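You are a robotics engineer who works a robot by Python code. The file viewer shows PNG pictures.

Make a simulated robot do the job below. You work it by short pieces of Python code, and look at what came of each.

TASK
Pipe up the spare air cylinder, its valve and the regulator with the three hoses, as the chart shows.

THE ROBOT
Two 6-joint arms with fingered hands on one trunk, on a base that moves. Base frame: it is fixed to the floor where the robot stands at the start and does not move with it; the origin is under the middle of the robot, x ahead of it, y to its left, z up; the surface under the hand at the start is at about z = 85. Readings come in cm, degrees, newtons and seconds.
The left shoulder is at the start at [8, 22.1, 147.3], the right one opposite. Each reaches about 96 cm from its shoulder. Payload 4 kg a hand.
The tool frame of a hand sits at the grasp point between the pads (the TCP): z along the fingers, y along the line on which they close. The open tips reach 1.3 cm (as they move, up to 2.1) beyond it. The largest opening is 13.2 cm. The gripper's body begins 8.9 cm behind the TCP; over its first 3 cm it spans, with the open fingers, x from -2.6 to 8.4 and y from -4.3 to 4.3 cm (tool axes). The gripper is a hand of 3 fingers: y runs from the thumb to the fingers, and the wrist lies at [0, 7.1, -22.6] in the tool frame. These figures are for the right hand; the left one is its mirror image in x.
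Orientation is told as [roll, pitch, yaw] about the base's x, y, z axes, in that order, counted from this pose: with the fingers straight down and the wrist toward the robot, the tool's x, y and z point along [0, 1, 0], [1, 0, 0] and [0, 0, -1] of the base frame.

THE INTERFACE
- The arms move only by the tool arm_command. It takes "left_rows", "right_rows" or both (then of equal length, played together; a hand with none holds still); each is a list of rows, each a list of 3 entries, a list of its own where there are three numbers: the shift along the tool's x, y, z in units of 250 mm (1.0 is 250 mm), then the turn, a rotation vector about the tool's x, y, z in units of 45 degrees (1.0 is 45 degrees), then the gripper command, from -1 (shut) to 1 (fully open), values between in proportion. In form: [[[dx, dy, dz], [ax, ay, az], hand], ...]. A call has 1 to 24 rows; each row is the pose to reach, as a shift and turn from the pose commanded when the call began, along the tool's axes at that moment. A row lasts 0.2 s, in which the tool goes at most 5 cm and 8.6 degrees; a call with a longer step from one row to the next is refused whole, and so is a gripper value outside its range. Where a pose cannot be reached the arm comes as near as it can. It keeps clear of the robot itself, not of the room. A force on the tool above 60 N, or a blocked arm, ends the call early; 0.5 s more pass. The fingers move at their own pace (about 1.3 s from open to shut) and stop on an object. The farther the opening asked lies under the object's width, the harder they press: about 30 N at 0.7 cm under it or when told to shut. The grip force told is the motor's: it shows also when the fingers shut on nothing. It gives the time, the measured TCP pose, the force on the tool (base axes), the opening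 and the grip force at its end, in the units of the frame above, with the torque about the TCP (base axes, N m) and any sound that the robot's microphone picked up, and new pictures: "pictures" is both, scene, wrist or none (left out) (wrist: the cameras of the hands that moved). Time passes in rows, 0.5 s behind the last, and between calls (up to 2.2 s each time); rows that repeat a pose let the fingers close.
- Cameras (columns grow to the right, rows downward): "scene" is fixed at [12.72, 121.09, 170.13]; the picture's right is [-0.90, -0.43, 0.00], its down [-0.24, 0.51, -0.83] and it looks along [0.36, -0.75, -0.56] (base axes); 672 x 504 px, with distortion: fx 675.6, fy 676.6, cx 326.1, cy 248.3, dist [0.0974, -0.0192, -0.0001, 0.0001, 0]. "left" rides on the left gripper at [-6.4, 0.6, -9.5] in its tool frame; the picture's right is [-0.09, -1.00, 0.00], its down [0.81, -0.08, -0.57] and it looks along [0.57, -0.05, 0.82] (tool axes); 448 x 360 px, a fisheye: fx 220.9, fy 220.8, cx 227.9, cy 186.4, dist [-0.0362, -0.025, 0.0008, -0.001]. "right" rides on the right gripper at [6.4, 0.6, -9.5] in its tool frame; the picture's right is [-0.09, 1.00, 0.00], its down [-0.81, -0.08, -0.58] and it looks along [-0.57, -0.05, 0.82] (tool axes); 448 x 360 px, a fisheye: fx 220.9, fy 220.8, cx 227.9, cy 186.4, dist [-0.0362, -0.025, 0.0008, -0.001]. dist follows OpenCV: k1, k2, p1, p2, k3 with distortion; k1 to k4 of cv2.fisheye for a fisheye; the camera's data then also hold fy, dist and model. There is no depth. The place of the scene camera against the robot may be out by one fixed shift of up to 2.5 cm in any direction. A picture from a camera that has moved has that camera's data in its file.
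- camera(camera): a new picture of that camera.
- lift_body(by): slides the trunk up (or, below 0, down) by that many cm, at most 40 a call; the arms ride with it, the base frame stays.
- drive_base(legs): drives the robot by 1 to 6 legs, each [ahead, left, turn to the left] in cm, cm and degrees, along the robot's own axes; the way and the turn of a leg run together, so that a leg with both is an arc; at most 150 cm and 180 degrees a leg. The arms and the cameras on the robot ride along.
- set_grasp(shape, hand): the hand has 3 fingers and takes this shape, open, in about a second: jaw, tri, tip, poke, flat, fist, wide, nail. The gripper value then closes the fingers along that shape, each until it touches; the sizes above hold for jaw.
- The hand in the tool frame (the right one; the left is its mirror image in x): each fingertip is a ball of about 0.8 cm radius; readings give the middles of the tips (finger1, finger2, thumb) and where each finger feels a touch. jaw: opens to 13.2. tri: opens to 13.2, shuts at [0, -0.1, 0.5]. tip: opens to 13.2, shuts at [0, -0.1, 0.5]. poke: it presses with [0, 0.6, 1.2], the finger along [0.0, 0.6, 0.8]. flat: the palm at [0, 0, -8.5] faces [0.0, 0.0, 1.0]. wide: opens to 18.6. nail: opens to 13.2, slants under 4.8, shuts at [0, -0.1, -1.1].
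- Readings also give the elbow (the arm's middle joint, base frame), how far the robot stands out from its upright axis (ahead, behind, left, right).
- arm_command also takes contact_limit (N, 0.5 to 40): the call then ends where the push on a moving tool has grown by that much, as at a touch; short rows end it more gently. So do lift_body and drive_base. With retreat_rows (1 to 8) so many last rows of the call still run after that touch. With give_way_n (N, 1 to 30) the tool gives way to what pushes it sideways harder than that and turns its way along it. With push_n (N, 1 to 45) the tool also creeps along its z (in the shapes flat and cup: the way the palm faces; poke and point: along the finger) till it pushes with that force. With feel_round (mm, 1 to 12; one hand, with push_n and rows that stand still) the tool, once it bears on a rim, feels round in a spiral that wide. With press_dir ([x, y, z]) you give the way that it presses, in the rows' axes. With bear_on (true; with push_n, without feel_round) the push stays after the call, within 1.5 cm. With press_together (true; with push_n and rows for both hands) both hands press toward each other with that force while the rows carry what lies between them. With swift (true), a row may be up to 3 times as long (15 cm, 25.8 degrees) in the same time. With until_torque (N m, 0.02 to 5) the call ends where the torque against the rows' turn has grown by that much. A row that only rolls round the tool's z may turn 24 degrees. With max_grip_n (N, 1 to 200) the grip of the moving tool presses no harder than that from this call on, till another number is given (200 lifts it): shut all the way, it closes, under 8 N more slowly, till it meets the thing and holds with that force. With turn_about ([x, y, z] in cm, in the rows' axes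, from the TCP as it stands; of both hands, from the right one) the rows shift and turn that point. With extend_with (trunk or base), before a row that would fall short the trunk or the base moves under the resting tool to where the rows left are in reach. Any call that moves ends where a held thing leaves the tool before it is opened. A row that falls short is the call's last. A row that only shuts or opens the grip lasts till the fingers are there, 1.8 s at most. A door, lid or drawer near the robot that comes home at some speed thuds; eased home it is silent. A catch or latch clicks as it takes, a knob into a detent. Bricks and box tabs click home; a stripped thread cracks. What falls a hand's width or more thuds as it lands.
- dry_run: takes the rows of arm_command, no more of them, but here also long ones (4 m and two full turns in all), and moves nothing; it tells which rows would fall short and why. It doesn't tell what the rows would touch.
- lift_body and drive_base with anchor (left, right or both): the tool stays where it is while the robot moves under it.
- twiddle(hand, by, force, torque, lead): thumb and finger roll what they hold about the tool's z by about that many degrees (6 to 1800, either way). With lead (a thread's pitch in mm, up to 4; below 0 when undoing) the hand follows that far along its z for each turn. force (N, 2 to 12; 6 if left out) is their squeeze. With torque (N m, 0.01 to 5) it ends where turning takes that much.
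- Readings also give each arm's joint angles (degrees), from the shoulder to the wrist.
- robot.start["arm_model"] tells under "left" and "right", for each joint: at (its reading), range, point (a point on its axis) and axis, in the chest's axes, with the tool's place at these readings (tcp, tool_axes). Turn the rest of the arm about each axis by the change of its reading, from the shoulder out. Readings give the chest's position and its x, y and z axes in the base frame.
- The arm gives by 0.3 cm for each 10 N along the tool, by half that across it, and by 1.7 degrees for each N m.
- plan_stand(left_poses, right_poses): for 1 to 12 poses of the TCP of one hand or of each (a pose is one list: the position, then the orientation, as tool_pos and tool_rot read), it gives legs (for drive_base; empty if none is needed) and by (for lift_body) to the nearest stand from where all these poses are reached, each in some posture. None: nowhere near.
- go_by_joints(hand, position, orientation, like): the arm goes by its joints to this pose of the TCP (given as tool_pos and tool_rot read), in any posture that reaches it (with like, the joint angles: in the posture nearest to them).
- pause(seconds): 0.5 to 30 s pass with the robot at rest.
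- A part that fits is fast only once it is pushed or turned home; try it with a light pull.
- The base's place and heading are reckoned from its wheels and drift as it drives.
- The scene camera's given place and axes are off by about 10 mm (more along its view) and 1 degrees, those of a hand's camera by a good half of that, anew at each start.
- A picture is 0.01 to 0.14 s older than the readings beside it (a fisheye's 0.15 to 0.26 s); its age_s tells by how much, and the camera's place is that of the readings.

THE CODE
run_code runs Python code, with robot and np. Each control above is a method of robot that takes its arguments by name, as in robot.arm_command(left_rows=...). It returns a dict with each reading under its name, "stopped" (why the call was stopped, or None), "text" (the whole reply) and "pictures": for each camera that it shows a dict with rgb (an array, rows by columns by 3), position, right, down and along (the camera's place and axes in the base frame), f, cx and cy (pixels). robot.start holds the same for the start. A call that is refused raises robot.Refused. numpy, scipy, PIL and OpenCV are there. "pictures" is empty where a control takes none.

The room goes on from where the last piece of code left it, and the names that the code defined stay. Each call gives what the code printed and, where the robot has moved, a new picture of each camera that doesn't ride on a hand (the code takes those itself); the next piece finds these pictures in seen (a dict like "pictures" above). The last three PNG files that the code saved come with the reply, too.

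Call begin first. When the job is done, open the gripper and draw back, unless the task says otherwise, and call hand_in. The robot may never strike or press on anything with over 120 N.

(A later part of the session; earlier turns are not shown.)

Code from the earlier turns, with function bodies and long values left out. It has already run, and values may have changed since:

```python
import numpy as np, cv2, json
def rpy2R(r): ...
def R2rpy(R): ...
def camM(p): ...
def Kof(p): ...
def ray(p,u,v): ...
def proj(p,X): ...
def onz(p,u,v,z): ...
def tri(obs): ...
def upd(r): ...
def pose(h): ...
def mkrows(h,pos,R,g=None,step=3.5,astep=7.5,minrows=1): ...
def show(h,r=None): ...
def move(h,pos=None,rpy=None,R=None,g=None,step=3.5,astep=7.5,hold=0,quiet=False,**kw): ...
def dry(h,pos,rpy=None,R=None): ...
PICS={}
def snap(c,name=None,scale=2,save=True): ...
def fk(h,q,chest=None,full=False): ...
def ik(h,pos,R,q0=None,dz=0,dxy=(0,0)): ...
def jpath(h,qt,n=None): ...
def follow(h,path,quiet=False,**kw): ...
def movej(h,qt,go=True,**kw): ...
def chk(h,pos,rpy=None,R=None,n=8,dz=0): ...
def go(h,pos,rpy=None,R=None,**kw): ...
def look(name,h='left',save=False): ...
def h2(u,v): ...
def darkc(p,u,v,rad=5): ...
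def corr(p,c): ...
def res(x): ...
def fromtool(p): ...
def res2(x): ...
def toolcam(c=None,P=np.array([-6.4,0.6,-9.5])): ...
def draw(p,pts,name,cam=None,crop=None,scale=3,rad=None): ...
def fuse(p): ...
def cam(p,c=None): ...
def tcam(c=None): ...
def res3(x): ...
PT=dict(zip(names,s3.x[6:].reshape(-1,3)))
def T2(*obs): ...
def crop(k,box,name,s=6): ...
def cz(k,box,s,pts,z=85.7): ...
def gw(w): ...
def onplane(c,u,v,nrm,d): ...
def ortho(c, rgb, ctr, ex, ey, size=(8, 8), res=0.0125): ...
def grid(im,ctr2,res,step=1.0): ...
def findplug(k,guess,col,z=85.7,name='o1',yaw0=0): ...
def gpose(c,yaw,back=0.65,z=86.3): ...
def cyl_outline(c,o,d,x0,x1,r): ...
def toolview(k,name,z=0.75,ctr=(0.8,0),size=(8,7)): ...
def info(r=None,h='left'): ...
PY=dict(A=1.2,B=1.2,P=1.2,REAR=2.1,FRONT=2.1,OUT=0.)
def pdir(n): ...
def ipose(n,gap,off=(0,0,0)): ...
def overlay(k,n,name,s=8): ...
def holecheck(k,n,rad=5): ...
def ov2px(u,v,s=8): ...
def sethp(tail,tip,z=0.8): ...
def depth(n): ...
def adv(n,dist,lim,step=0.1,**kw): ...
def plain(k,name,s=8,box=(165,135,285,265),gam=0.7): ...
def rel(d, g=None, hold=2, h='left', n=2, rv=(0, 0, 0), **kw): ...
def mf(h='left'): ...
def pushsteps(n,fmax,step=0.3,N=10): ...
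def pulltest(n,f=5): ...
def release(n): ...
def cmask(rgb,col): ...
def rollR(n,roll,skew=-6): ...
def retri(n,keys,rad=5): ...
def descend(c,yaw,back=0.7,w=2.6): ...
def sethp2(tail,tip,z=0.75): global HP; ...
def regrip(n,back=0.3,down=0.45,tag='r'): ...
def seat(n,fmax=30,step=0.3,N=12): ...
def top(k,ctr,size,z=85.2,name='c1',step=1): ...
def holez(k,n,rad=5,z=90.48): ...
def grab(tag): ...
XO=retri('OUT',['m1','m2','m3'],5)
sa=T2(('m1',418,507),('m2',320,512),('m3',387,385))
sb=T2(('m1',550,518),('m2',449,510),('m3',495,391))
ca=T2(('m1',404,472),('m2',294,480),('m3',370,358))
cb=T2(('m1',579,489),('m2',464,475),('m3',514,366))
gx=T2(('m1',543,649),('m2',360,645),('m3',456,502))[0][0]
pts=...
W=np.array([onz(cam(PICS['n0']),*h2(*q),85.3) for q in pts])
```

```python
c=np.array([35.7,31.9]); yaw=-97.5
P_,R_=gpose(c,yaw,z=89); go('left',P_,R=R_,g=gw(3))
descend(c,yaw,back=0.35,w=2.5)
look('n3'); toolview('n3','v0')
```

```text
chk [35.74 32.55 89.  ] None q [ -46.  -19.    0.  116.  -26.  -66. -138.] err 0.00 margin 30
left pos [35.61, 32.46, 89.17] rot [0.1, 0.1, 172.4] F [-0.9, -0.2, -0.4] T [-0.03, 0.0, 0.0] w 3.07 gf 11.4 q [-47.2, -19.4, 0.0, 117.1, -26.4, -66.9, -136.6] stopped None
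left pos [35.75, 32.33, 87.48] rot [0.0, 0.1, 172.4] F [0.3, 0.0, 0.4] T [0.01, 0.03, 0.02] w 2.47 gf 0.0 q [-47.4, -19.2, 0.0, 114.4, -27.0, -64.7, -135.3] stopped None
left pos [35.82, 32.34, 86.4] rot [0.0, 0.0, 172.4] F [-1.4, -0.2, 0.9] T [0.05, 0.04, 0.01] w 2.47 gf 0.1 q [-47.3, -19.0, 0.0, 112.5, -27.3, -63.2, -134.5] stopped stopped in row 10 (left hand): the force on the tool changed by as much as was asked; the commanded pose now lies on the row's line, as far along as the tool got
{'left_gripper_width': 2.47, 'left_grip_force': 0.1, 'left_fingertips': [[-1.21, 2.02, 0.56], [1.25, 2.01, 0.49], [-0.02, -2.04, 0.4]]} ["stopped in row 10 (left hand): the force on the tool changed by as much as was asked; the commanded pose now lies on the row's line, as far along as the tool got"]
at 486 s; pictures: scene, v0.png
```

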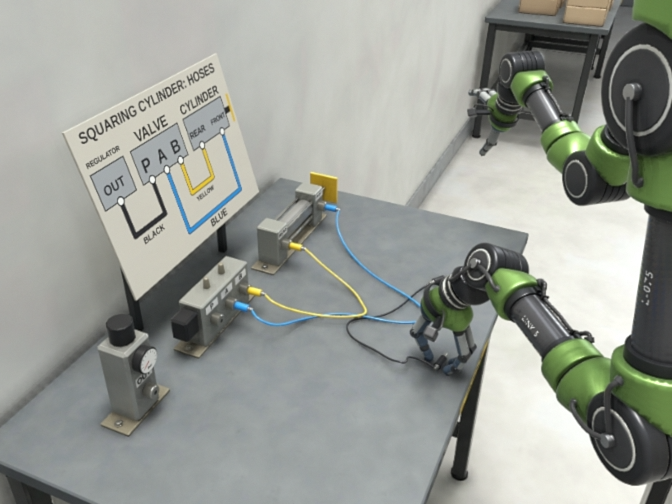

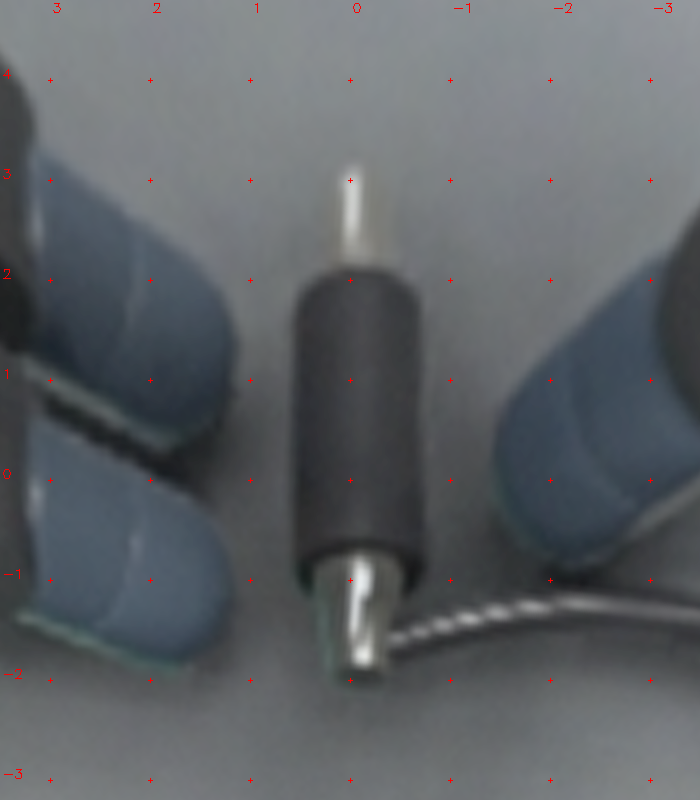

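```python
grab('n4')
```

```text
left pos [35.67, 32.33, 86.42] rot [0.1, 0.1, 172.4] F [0.9, -0.1, 0.1] T [0.0, -0.01, 0.01] w 1.0 gf 12.2 q [-47.4, -19.2, 0.0, 112.7, -27.4, -63.2, -134.3] stopped None
{'left_mean force': [0.1, -0.01, 0.09], 'left_gripper_width': 1.0, 'left_grip_force': 12.2, 'left_fingertips': [[-1.17, 1.13, 0.52], [1.18, 1.19, 0.47], [0.03, -1.25, 0.31]], 'left_touch': [[-0.87, 0.67, 0.65], [1.05, 0.54, 0.59], [-0.07, -0.68, 0.48]]} []
left pos [35.74, 32.46, 91.51] rot [0.1, 0.1, 172.4] F [-0.6, 0.4, -0.8] T [0.03, -0.02, -0.02] w 0.98 gf 11.6 q [-47.3, -19.2, 0.0, 120.9, -25.7, -70.5, -138.4] stopped None
{'left_gripper_width': 0.98, 'left_grip_force': 11.6, 'left_fingertips': [[-1.17, 1.13, 0.52], [1.18, 1.19, 0.47], [0.03, -1.25, 0.31]], 'left_touch': [[-0.79, 0.75, 0.63], [1.14, 0.62, 0.63], [0.02, -0.69, 0.51]]} []
at 493 s; pictures: scene, c1.png, c2.png
```

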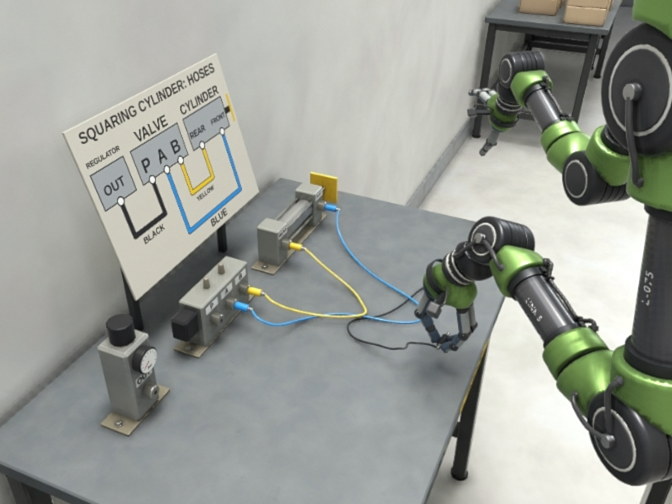

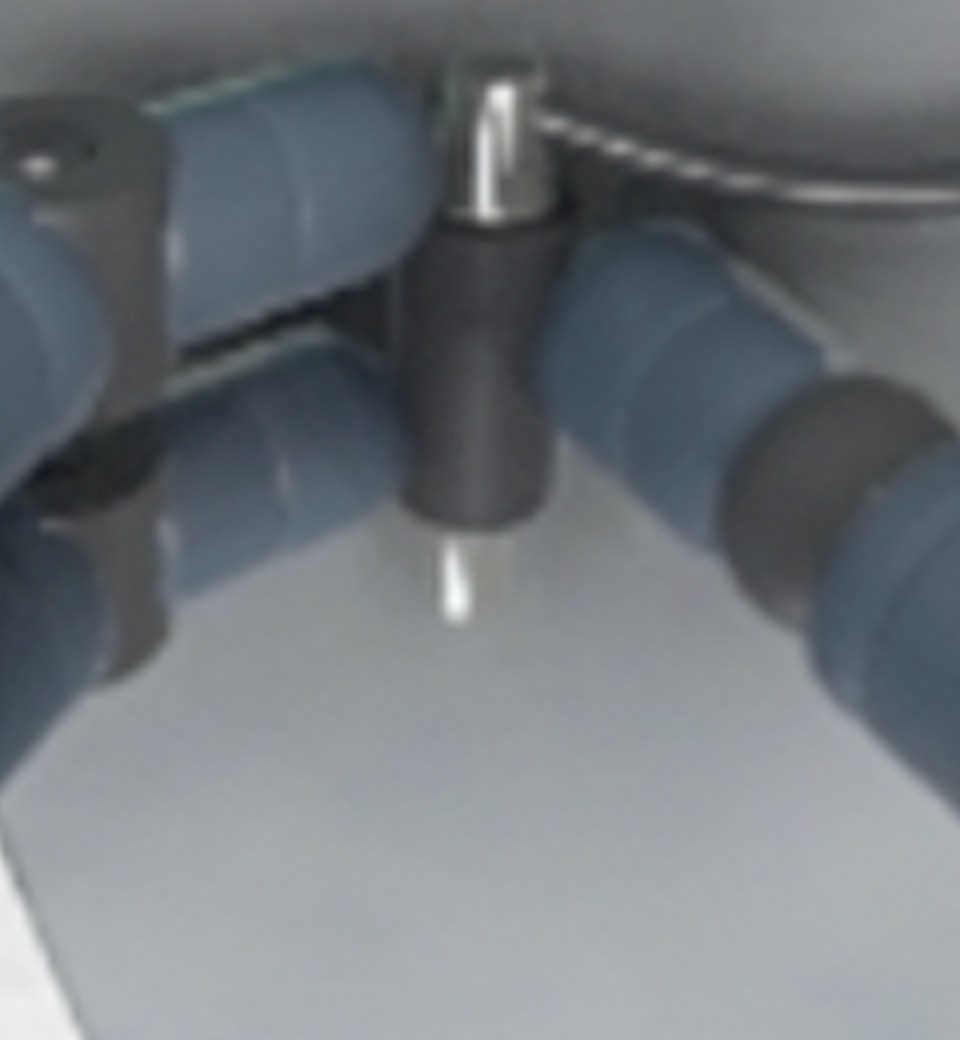

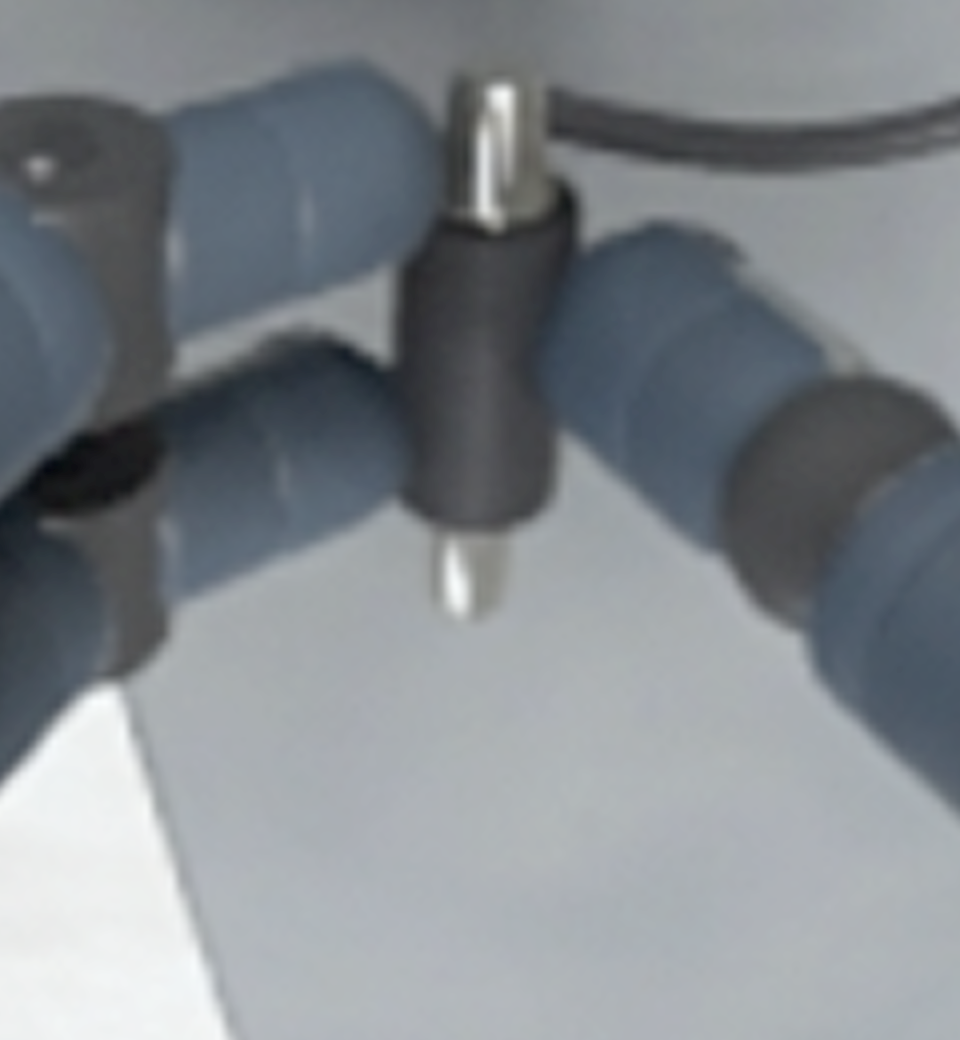

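```python
go('left',[40,42,97],[0,0,-165],step=1.5,astep=4)
go('left',[52,48,97],[0,0,-125],step=1.5,astep=4)
go('left',[62,47,93],[0,0,-95],step=1.5,astep=4); info()
look('n5',save=True); plain('n5','c2')
```

```text
chk [40, 42, 97] None q [ -28.  -18.    0.  129.  -26.  -81. -140.] err 0.00 margin 18
left pos [39.91, 41.96, 96.87] rot [0.0, -0.3, -164.8] F [0.1, -0.6, -0.1] T [-0.01, 0.0, -0.01] w 0.88 gf 8.0 q [-28.9, -18.4, 0.0, 129.6, -26.8, -81.4, -138.9] stopped None
chk [52, 48, 97] None q [ -15.    2.    0.  110.  -37.  -95. -119.] err 0.00 margin 20
left pos [52.04, 47.95, 97.16] rot [-0.1, 0.3, -125.3] F [0.1, -0.2, 0.1] T [0.03, 0.01, -0.03] w 0.87 gf 8.7 q [-15.5, 1.5, 0.0, 111.1, -37.7, -95.1, -119.2] stopped None
chk [62, 47, 93] None q [ -14.   22.    0.   77.  -40. -102.  -89.] err 0.00 margin 13
left pos [61.94, 47.06, 93.06] rot [0.0, -0.2, -94.7] F [-0.8, -0.5, -0.2] T [-0.01, 0.04, -0.01] w 0.87 gf 8.0 q [-13.6, 21.2, 0.0, 78.3, -40.4, -102.9, -89.1] stopped None
{'left_gripper_width': 0.87, 'left_grip_force': 8.0, 'left_fingertips': [[-1.17, 1.13, 0.52], [1.08, 1.09, 0.51], [-0.03, -1.37, 0.44]], 'left_touch': [[-0.69, 0.73, 0.61], [1.11, 0.62, 0.64], [0.01, -0.65, 0.59]]} []
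at 500 s; pictures: scene, n5.png, c2.png
```

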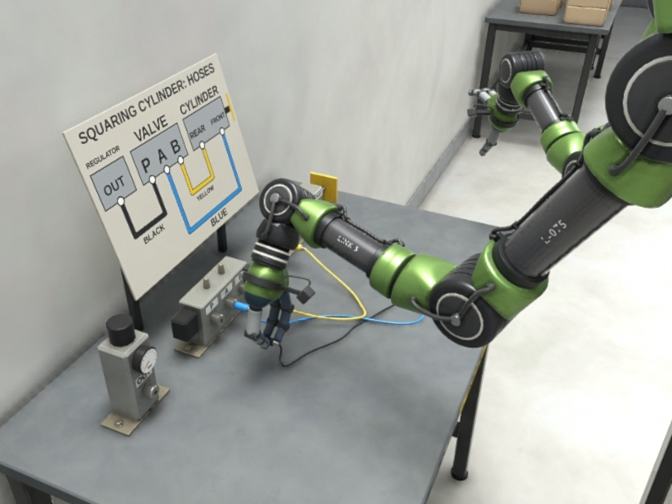

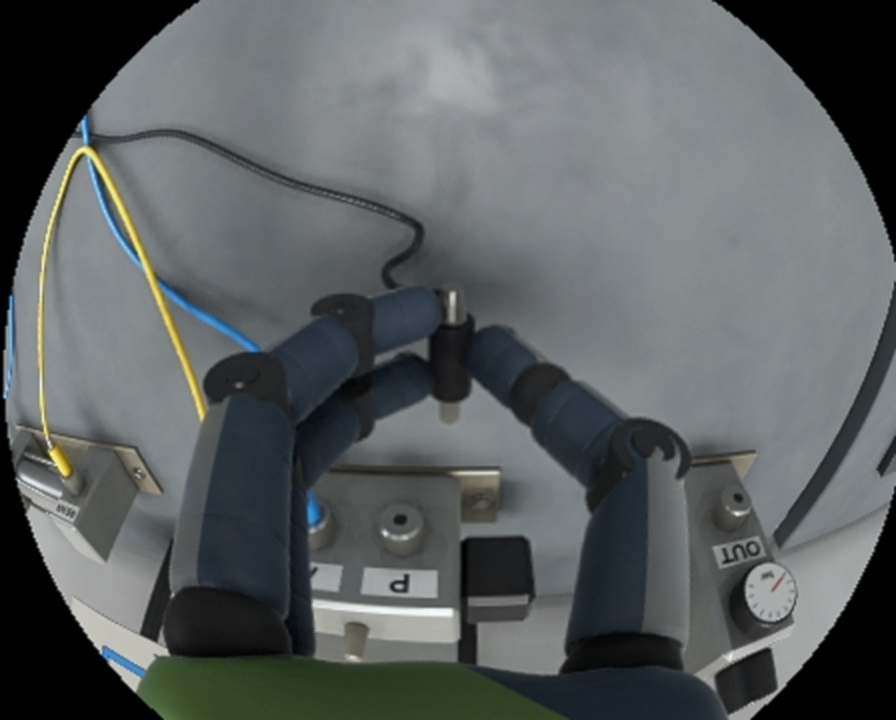

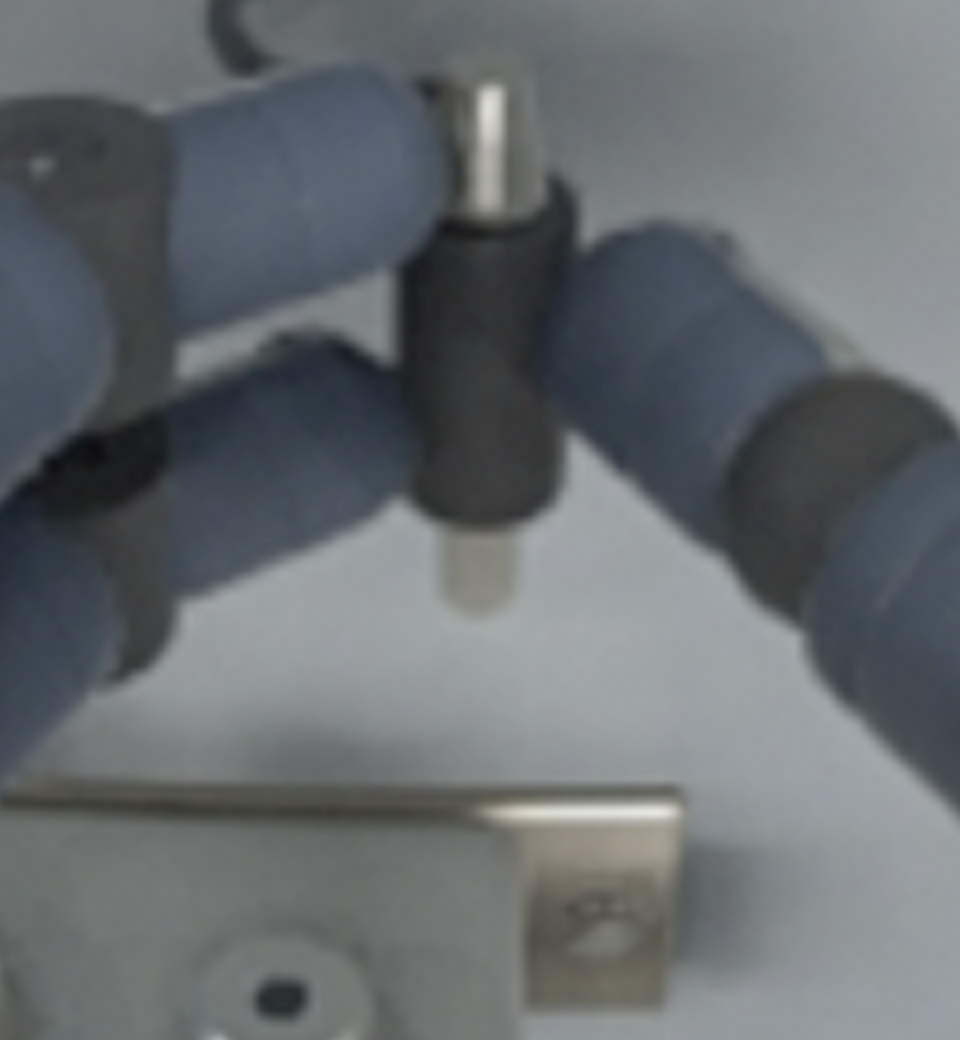

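```python
sethp2((492,75),(479,617),z=0.78)
X1=holez('n5','P',4)
P_,R_=ipose('P',1.2)
go('left',P_+[-1.5,0,0.8],R=R_,step=1.5)
go('left',P_,R=R_,step=0.8)
look('n6',save=True); overlay('n6','P','v1'); holecheck('n6','P',4); info()
print(retri('P',['m2','n5','n6'],4))
```

```text
tail [-1.83 -0.06  0.78] tip [ 3.2  -0.39  0.78] len 5.03 skew -3.7
n5 P [199.18 259.18] [199.7 259.4] [73.61 44.59 90.48] shift [ 0.06  0.04 -0.01]
chk [67.64 44.28 92.07] None q [-15.  34.   0.  56. -39. -98. -80.] err 0.00 margin 13
left pos [67.54, 44.26, 92.05] rot [-0.2, 0.1, -92.8] F [0.0, 0.1, -1.2] T [0.0, -0.02, -0.03] w 0.87 gf 8.5 q [-15.1, 33.2, 0.0, 57.4, -39.4, -98.5, -80.9] stopped None
chk [69.14 44.28 91.27] None q [-14.  37.   0.  48. -39. -94. -78.] err 0.00 margin 18
left pos [69.38, 44.33, 91.18] rot [0.3, 0.0, -92.3] F [-0.2, -0.5, 0.1] T [0.0, 0.01, 0.01] w 0.87 gf 8.3 q [-14.6, 36.7, 0.0, 50.0, -39.0, -95.0, -78.0] stopped None
hole px [225.7 224. ] pred [224.1 223.2] hole [73.54 44.66 90.57] gap 1.00 hole - axis [-0.    0.11  0.2 ] dir [1.   0.03 0.01]
{'left_mean force': [0.17, 0.21, -0.29], 'left_gripper_width': 0.87, 'left_grip_force': 8.8, 'left_fingertips': [[-1.17, 1.13, 0.52], [1.08, 1.09, 0.51], [-0.03, -1.37, 0.44]], 'left_touch': [[-0.81, 0.75, 0.58], [1.1, 0.52, 0.75], [0.15, -0.74, 0.58]]} []
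m2 [ 54.18 253.07] [ 54.55 253.36]
n5 [199.18 259.18] [199.67 259.44]
n6 [224.15 223.21] [225.67 224.05]
P [73.58 44.63 90.51] was [73.55 44.55 90.49] [0.01 0.03 0.03]
[73.58 44.63 90.51]
at 503 s; pictures: scene, n6.png, v1.png
```

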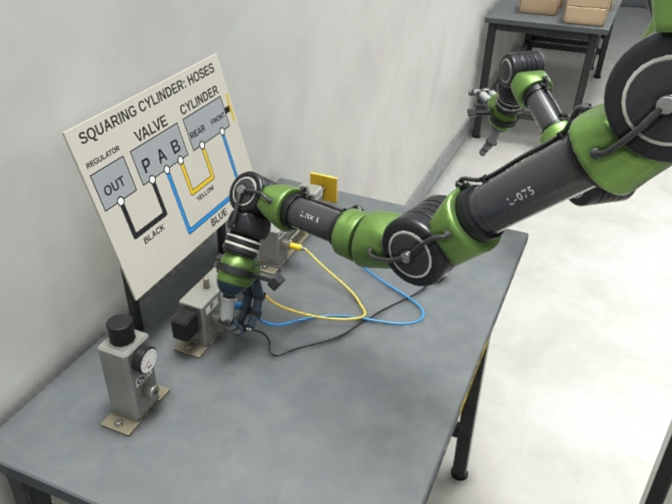

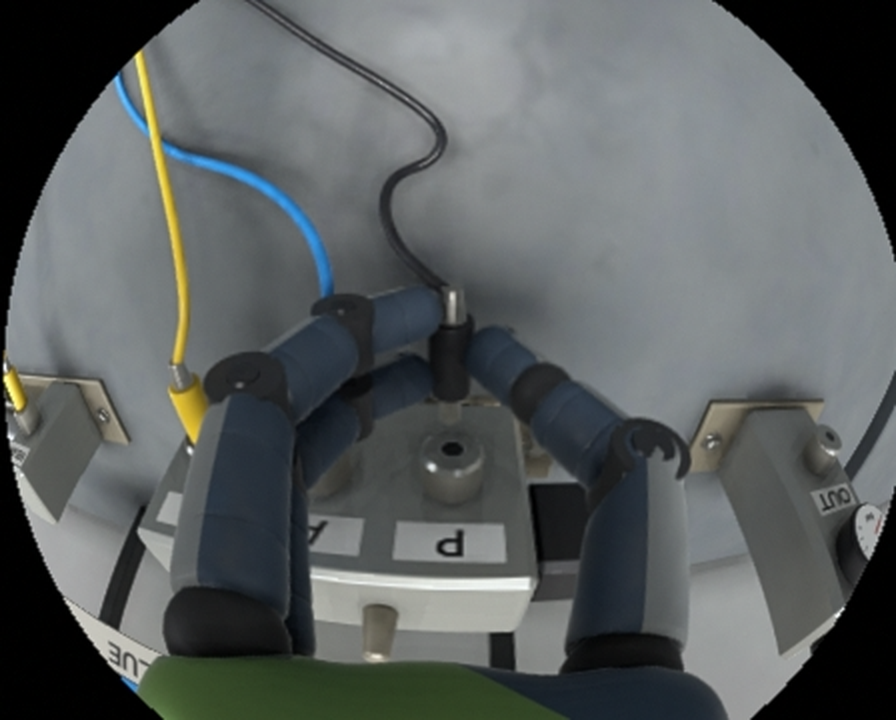

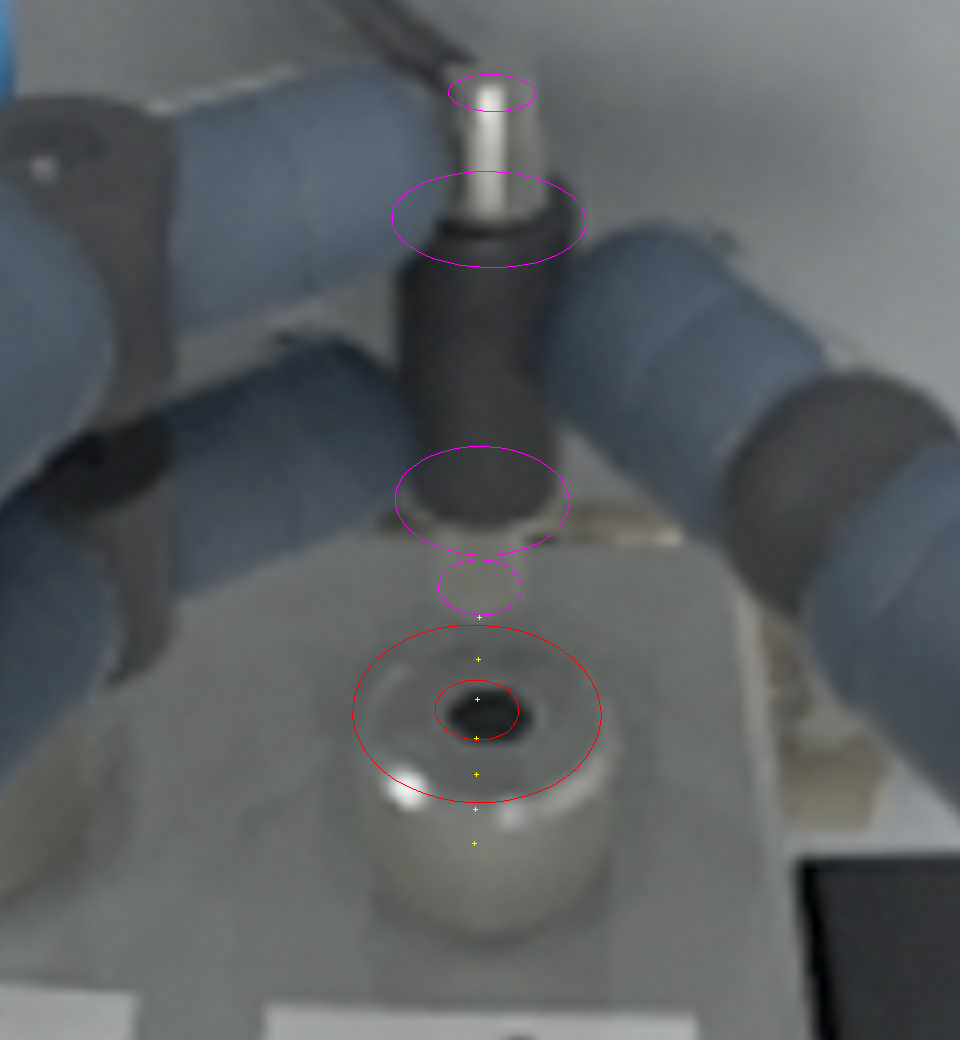

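```python
PT['P']=np.array([73.58,44.63,90.51])
rel([0.2,0.1,0.15])
look('n7'); overlay('n7','P','v0'); e,g=holecheck('n7','P',4)
if np.linalg.norm(e)>0.08: rel(e*0.7)
adv('P',2.0,4)
look('n8'); overlay('n8','P','v1')
```

```text
left pos [69.45, 44.28, 91.22] rot [0.4, 0.0, -92.3] F [-1.0, -0.4, 0.2] T [0.0, -0.02, -0.03] w 0.87 gf 8.1 q [-14.4, 37.1, 0.0, 49.6, -39.0, -94.9, -78.1] stopped None
{'left_mean force': [0.24, -0.16, -0.35], 'left_gripper_width': 0.87, 'left_grip_force': 8.1, 'left_fingertips': [[-1.17, 1.13, 0.52], [1.08, 1.09, 0.51], [-0.03, -1.37, 0.44]], 'left_touch': [[-0.8, 0.69, 0.55], [1.14, 0.5, 0.75], [0.11, -0.77, 0.58]]} []
hole px [224.4 219.9] pred [225.  220.3] hole [73.58 44.58 90.46] gap 0.86 hole - axis [-0.    0.01 -0.07] dir [1.   0.03 0.01]
left pos [70.9, 44.33, 91.21] rot [0.3, 0.0, -92.2] F [-2.2, 0.4, 0.0] T [-0.04, 0.03, 0.01] w 0.89 gf 12.0 q [-14.1, 40.9, 0.0, 42.6, -38.9, -92.3, -76.5] stopped stopped in row 19 (left hand): the force on the tool changed by as much as was asked; the commanded pose now lies on the row's line, as far along as the tool got
{'left_gripper_width': 0.89, 'left_grip_force': 12.0, 'left_fingertips': [[-1.17, 1.13, 0.52], [1.08, 1.09, 0.51], [-0.01, -1.22, 0.3]], 'left_touch': [[-0.79, 0.71, 0.6], [1.09, 0.58, 0.66], [0.09, -0.61, 0.6]]} ["stopped in row 19 (left hand): the force on the tool changed by as much as was asked; the commanded pose now lies on the row's line, as far along as the tool got"]
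depth 0.53 off [ 0.   -0.04 -0.06]
at 509 s; pictures: scene, v0.png, v1.png
```

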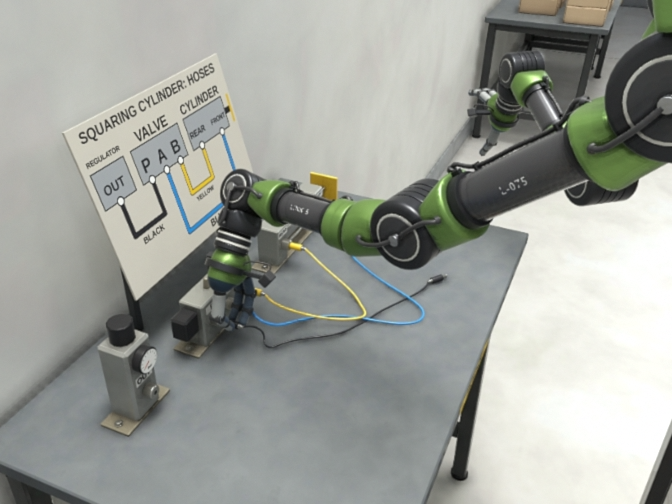

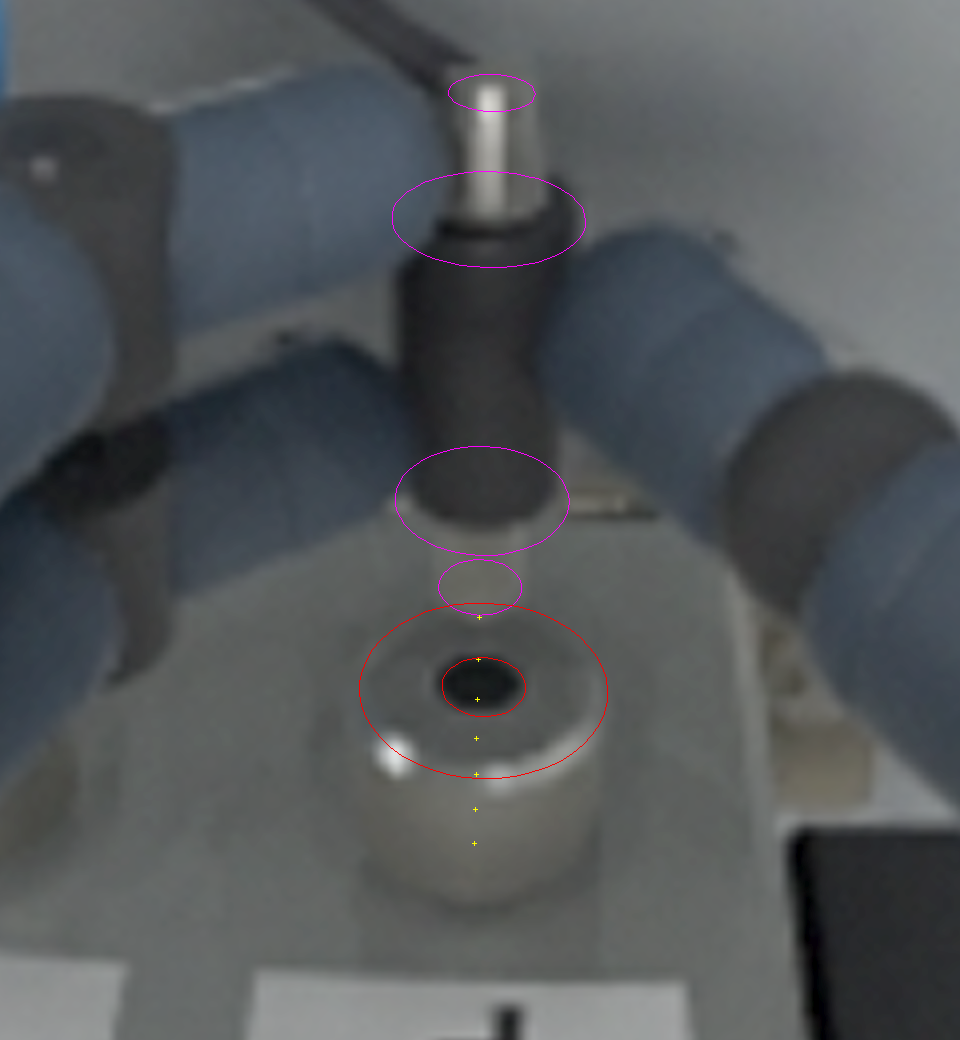

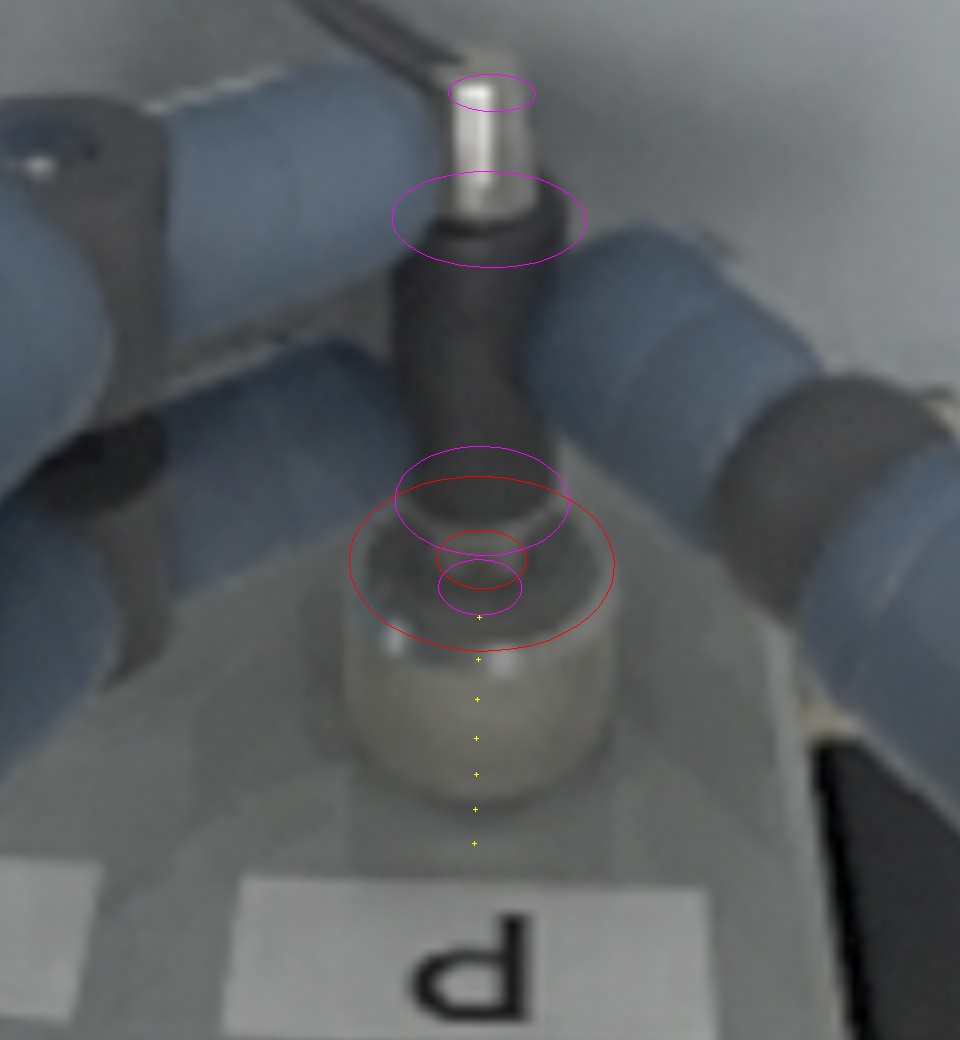

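```python
pushsteps('P',8.5,step=0.2); info(); d=depth('P')
look('n9'); overlay('n9','P','v1')
if d>0.85: regrip('P',back=0.27,down=0.38)
```

```text
[70.86, 44.24, 91.29] [0.2, 0.0, -92.3] F [-4.15 -1.46 -0.17] T [0.0, 0.04, 0.0] gf 11.7 []
[71.25, 44.42, 91.28] [0.2, 0.0, -92.3] F [-4.85 -0.53  0.61] T [-0.01, 0.02, -0.02] gf 12.1 []
[71.29, 44.38, 91.27] [0.0, 0.0, -92.3] F [-7.17 -0.32  0.2 ] T [0.0, -0.01, -0.02] gf 12.6 []
[71.41, 44.4, 91.31] [-0.1, 0.0, -92.3] F [-9.93 -0.6   0.99] T [-0.01, 0.06, -0.02] gf 11.5 []
{'left_mean force': [-9.93, -0.6, 0.99], 'left_gripper_width': 0.97, 'left_grip_force': 11.5, 'left_fingertips': [[-1.17, 1.13, 0.52], [1.22, 1.12, 0.41], [-0.01, -1.22, 0.3]], 'left_touch': [[-0.83, 0.79, 0.58], [1.04, 0.56, 0.58], [0.04, -0.6, 0.46]]} []
depth 1.04 off [-0.    0.01  0.01]
left pos [71.39, 44.39, 91.33] rot [0.1, 0.0, -92.3] F [-5.2, 0.4, 0.4] T [0.01, 0.04, -0.01] w 0.97 gf 11.9 q [-13.9, 42.4, 0.0, 39.8, -38.9, -91.3, -75.9] stopped None
{'left_gripper_width': 0.97, 'left_grip_force': 11.9, 'left_fingertips': [[-1.17, 1.13, 0.52], [1.22, 1.12, 0.41], [-0.01, -1.22, 0.3]], 'left_touch': [[-0.88, 0.76, 0.58], [1.11, 0.61, 0.6], [0.06, -0.59, 0.5]]} []
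left pos [71.38, 44.35, 91.35] rot [0.3, -0.2, -92.3] F [-0.2, -0.5, 0.1] T [0.0, -0.03, 0.03] w 2.29 gf 0.0 q [-14.0, 42.0, 0.0, 40.8, -38.9, -91.6, -76.0] stopped None
{'left_mean force': [-0.52, 0.55, 0.11], 'left_gripper_width': 2.29, 'left_grip_force': 0.0, 'left_fingertips': [[-1.17, 1.96, 0.49], [1.26, 1.89, 0.51], [-0.04, -2.0, 0.38]]} []
left pos [71.2, 44.34, 90.96] rot [0.3, -0.2, -92.3] F [-0.6, -0.2, -0.1] T [-0.03, 0.0, 0.01] w 2.29 gf 0.0 q [-14.0, 41.7, 0.0, 40.7, -38.9, -91.3, -75.8] stopped None
{'left_mean force': [0.0, -0.15, 0.12], 'left_gripper_width': 2.29, 'left_grip_force': 0.0, 'left_fingertips': [[-1.17, 1.96, 0.49], [1.26, 1.89, 0.51], [-0.04, -2.0, 0.38]]} []
at 519 s; pictures: scene, v1.png, c1.png
```

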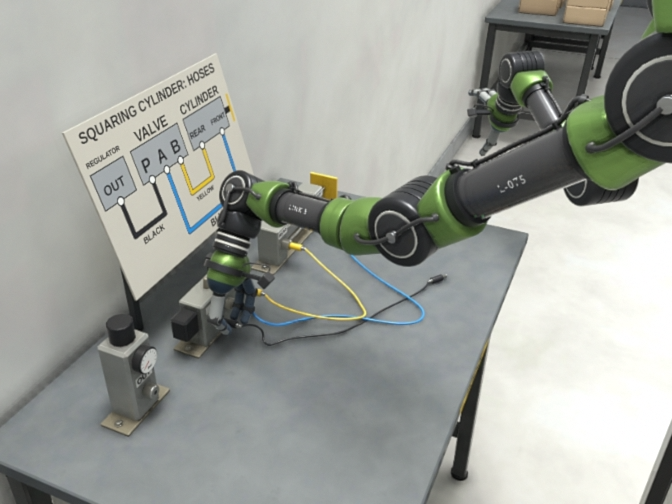

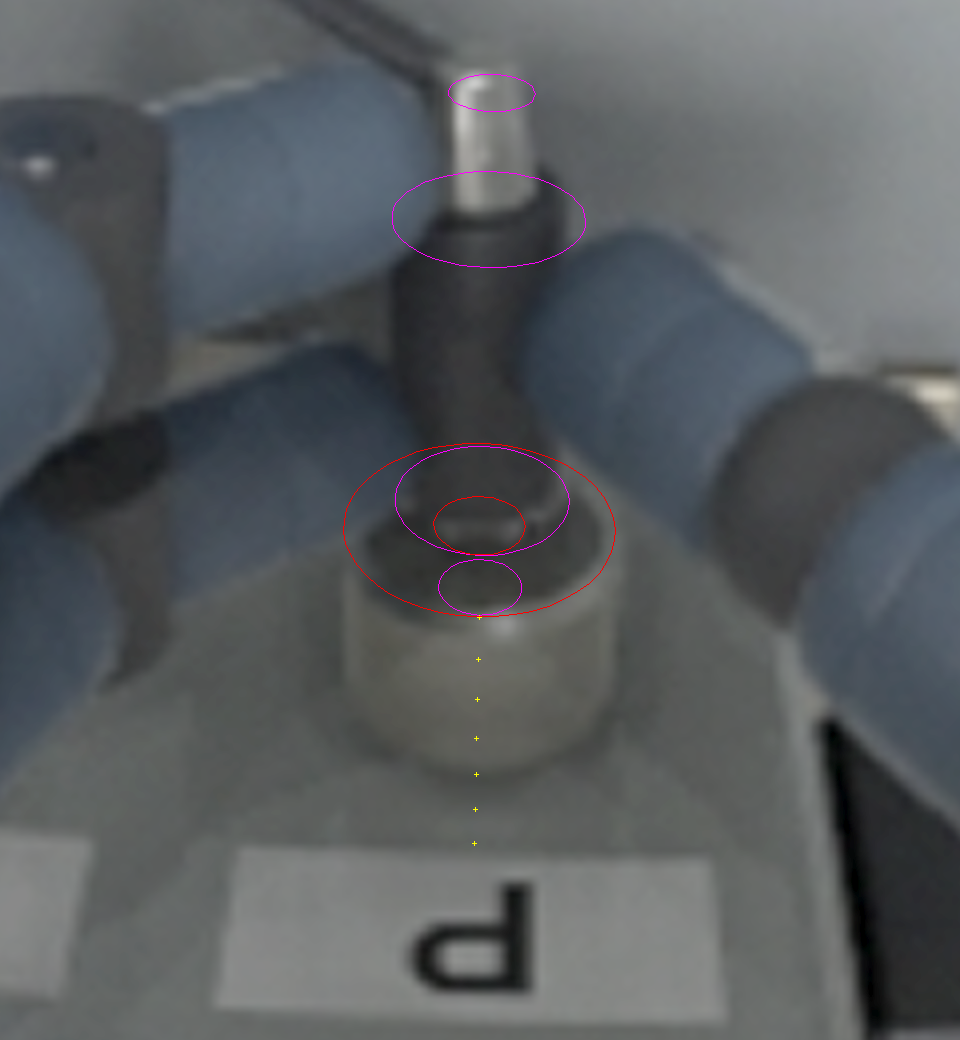

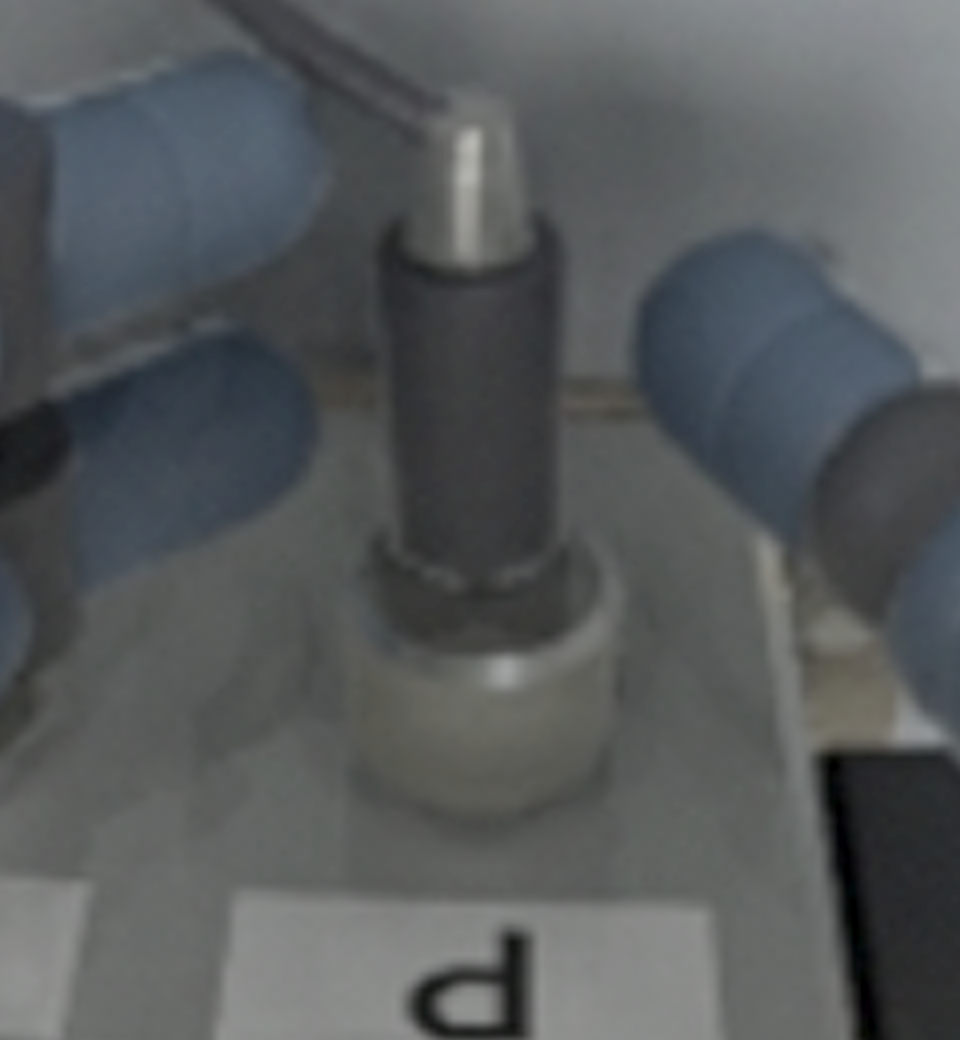

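```python
rel([0,0,0],rv=(0,0,-1.5))
rel([0,0,0],g=-1,hold=4,max_grip_n=40)
ok=seat('P'); print(ok); info()
look('n10'); plain('n10','c1')
if ok:
    print('pull',pulltest('P',4)); look('n11'); plain('n11','c2')
```

```text
left pos [71.19, 44.31, 90.96] rot [0.2, 0.0, -93.6] F [-0.3, 0.6, 0.5] T [0.0, -0.01, 0.01] w 2.29 gf 0.1 q [-14.1, 41.3, 0.0, 41.3, -39.2, -90.8, -77.1] stopped None
{'left_mean force': [0.24, 0.35, 0.18], 'left_gripper_width': 2.29, 'left_grip_force': 0.1, 'left_fingertips': [[-1.17, 1.96, 0.49], [1.26, 1.89, 0.51], [-0.04, -2.0, 0.38]]} []
left pos [71.18, 44.38, 90.93] rot [0.1, 0.0, -93.6] F [-0.5, 3.0, 0.2] T [0.01, 0.03, 0.05] w 0.82 gf 30.1 q [-14.1, 41.3, 0.0, 41.3, -39.2, -90.8, -77.0] stopped None
{'left_mean force': [-0.3, 0.98, 0.09], 'left_gripper_width': 0.82, 'left_grip_force': 30.1, 'left_fingertips': [[-1.17, 1.09, 0.56], [1.21, 1.13, 0.54], [-0.02, -1.27, 0.32]], 'left_touch': [[-1.05, 0.64, 0.54], [1.08, 0.59, 0.53], [0.02, -0.61, 0.45]]} []
[71.25, 44.43, 90.89] [-0.2, 0.0, -93.6] F [-6.3   1.9   0.53] T [-0.03, 0.01, 0.04] gf 30.3 []
[71.3, 44.42, 90.77] [-0.4, 0.1, -93.6] F [-10.96   1.61   0.7 ] T [0.0, -0.01, 0.03] gf 29.8 []
[71.75, 44.39, 90.85] [-0.2, 0.0, -93.7] F [-11.12   2.07   1.34] T [0.0, 0.03, 0.04] gf 30.5 ['heard: snap']
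[71.8, 44.4, 90.83] [-0.4, 0.1, -93.8] F [-15.95   2.29   2.27] T [0.01, 0.01, 0.02] gf 29.7 []
[71.7, 44.46, 90.89] [-0.8, 0.0, -93.6] F [-21.77   2.47   4.17] T [0.02, 0.05, 0.02] gf 29.8 []
True
{'left_mean force': [-21.77, 2.47, 4.17], 'left_gripper_width': 0.86, 'left_grip_force': 29.8, 'left_fingertips': [[-1.17, 1.09, 0.56], [1.21, 1.13, 0.54], [-0.06, -1.06, 0.31]], 'left_touch': [[-1.14, 0.57, 0.47], [1.11, 0.67, 0.39], [0.08, -0.66, 0.3]]} []
left pos [71.67, 44.42, 91.0] rot [0.1, 0.0, -93.7] F [0.3, 3.0, 0.0] T [0.05, 0.0, 0.05] w 0.85 gf 30.6 q [-13.9, 42.7, 0.0, 38.8, -39.3, -89.8, -76.4] stopped None
{'left_mean force': [-0.36, 2.74, 0.02], 'left_gripper_width': 0.85, 'left_grip_force': 30.6, 'left_fingertips': [[-1.17, 1.09, 0.56], [1.21, 1.13, 0.54], [-0.02, -1.25, 0.28]], 'left_touch': [[-1.06, 0.65, 0.42], [1.06, 0.7, 0.46], [0.04, -0.59, 0.41]]} []
left pos [71.65, 44.42, 91.0] rot [0.4, 0.0, -93.6] F [4.6, 2.4, 0.1] T [0.02, 0.0, 0.02] w 0.85 gf 30.0 q [-13.9, 42.2, 0.0, 39.7, -39.3, -90.0, -76.6] stopped None
{'left_mean force': [4.61, 2.46, -0.18], 'left_gripper_width': 0.85, 'left_grip_force': 30.0, 'left_fingertips': [[-1.17, 1.09, 0.56], [1.15, 1.19, 0.46], [-0.02, -1.25, 0.28]], 'left_touch': [[-1.1, 0.59, 0.41], [1.12, 0.68, 0.5], [0.05, -0.58, 0.43]]} []
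pull 4.660507303732096
at 531 s; pictures: scene, c1.png, c2.png
```

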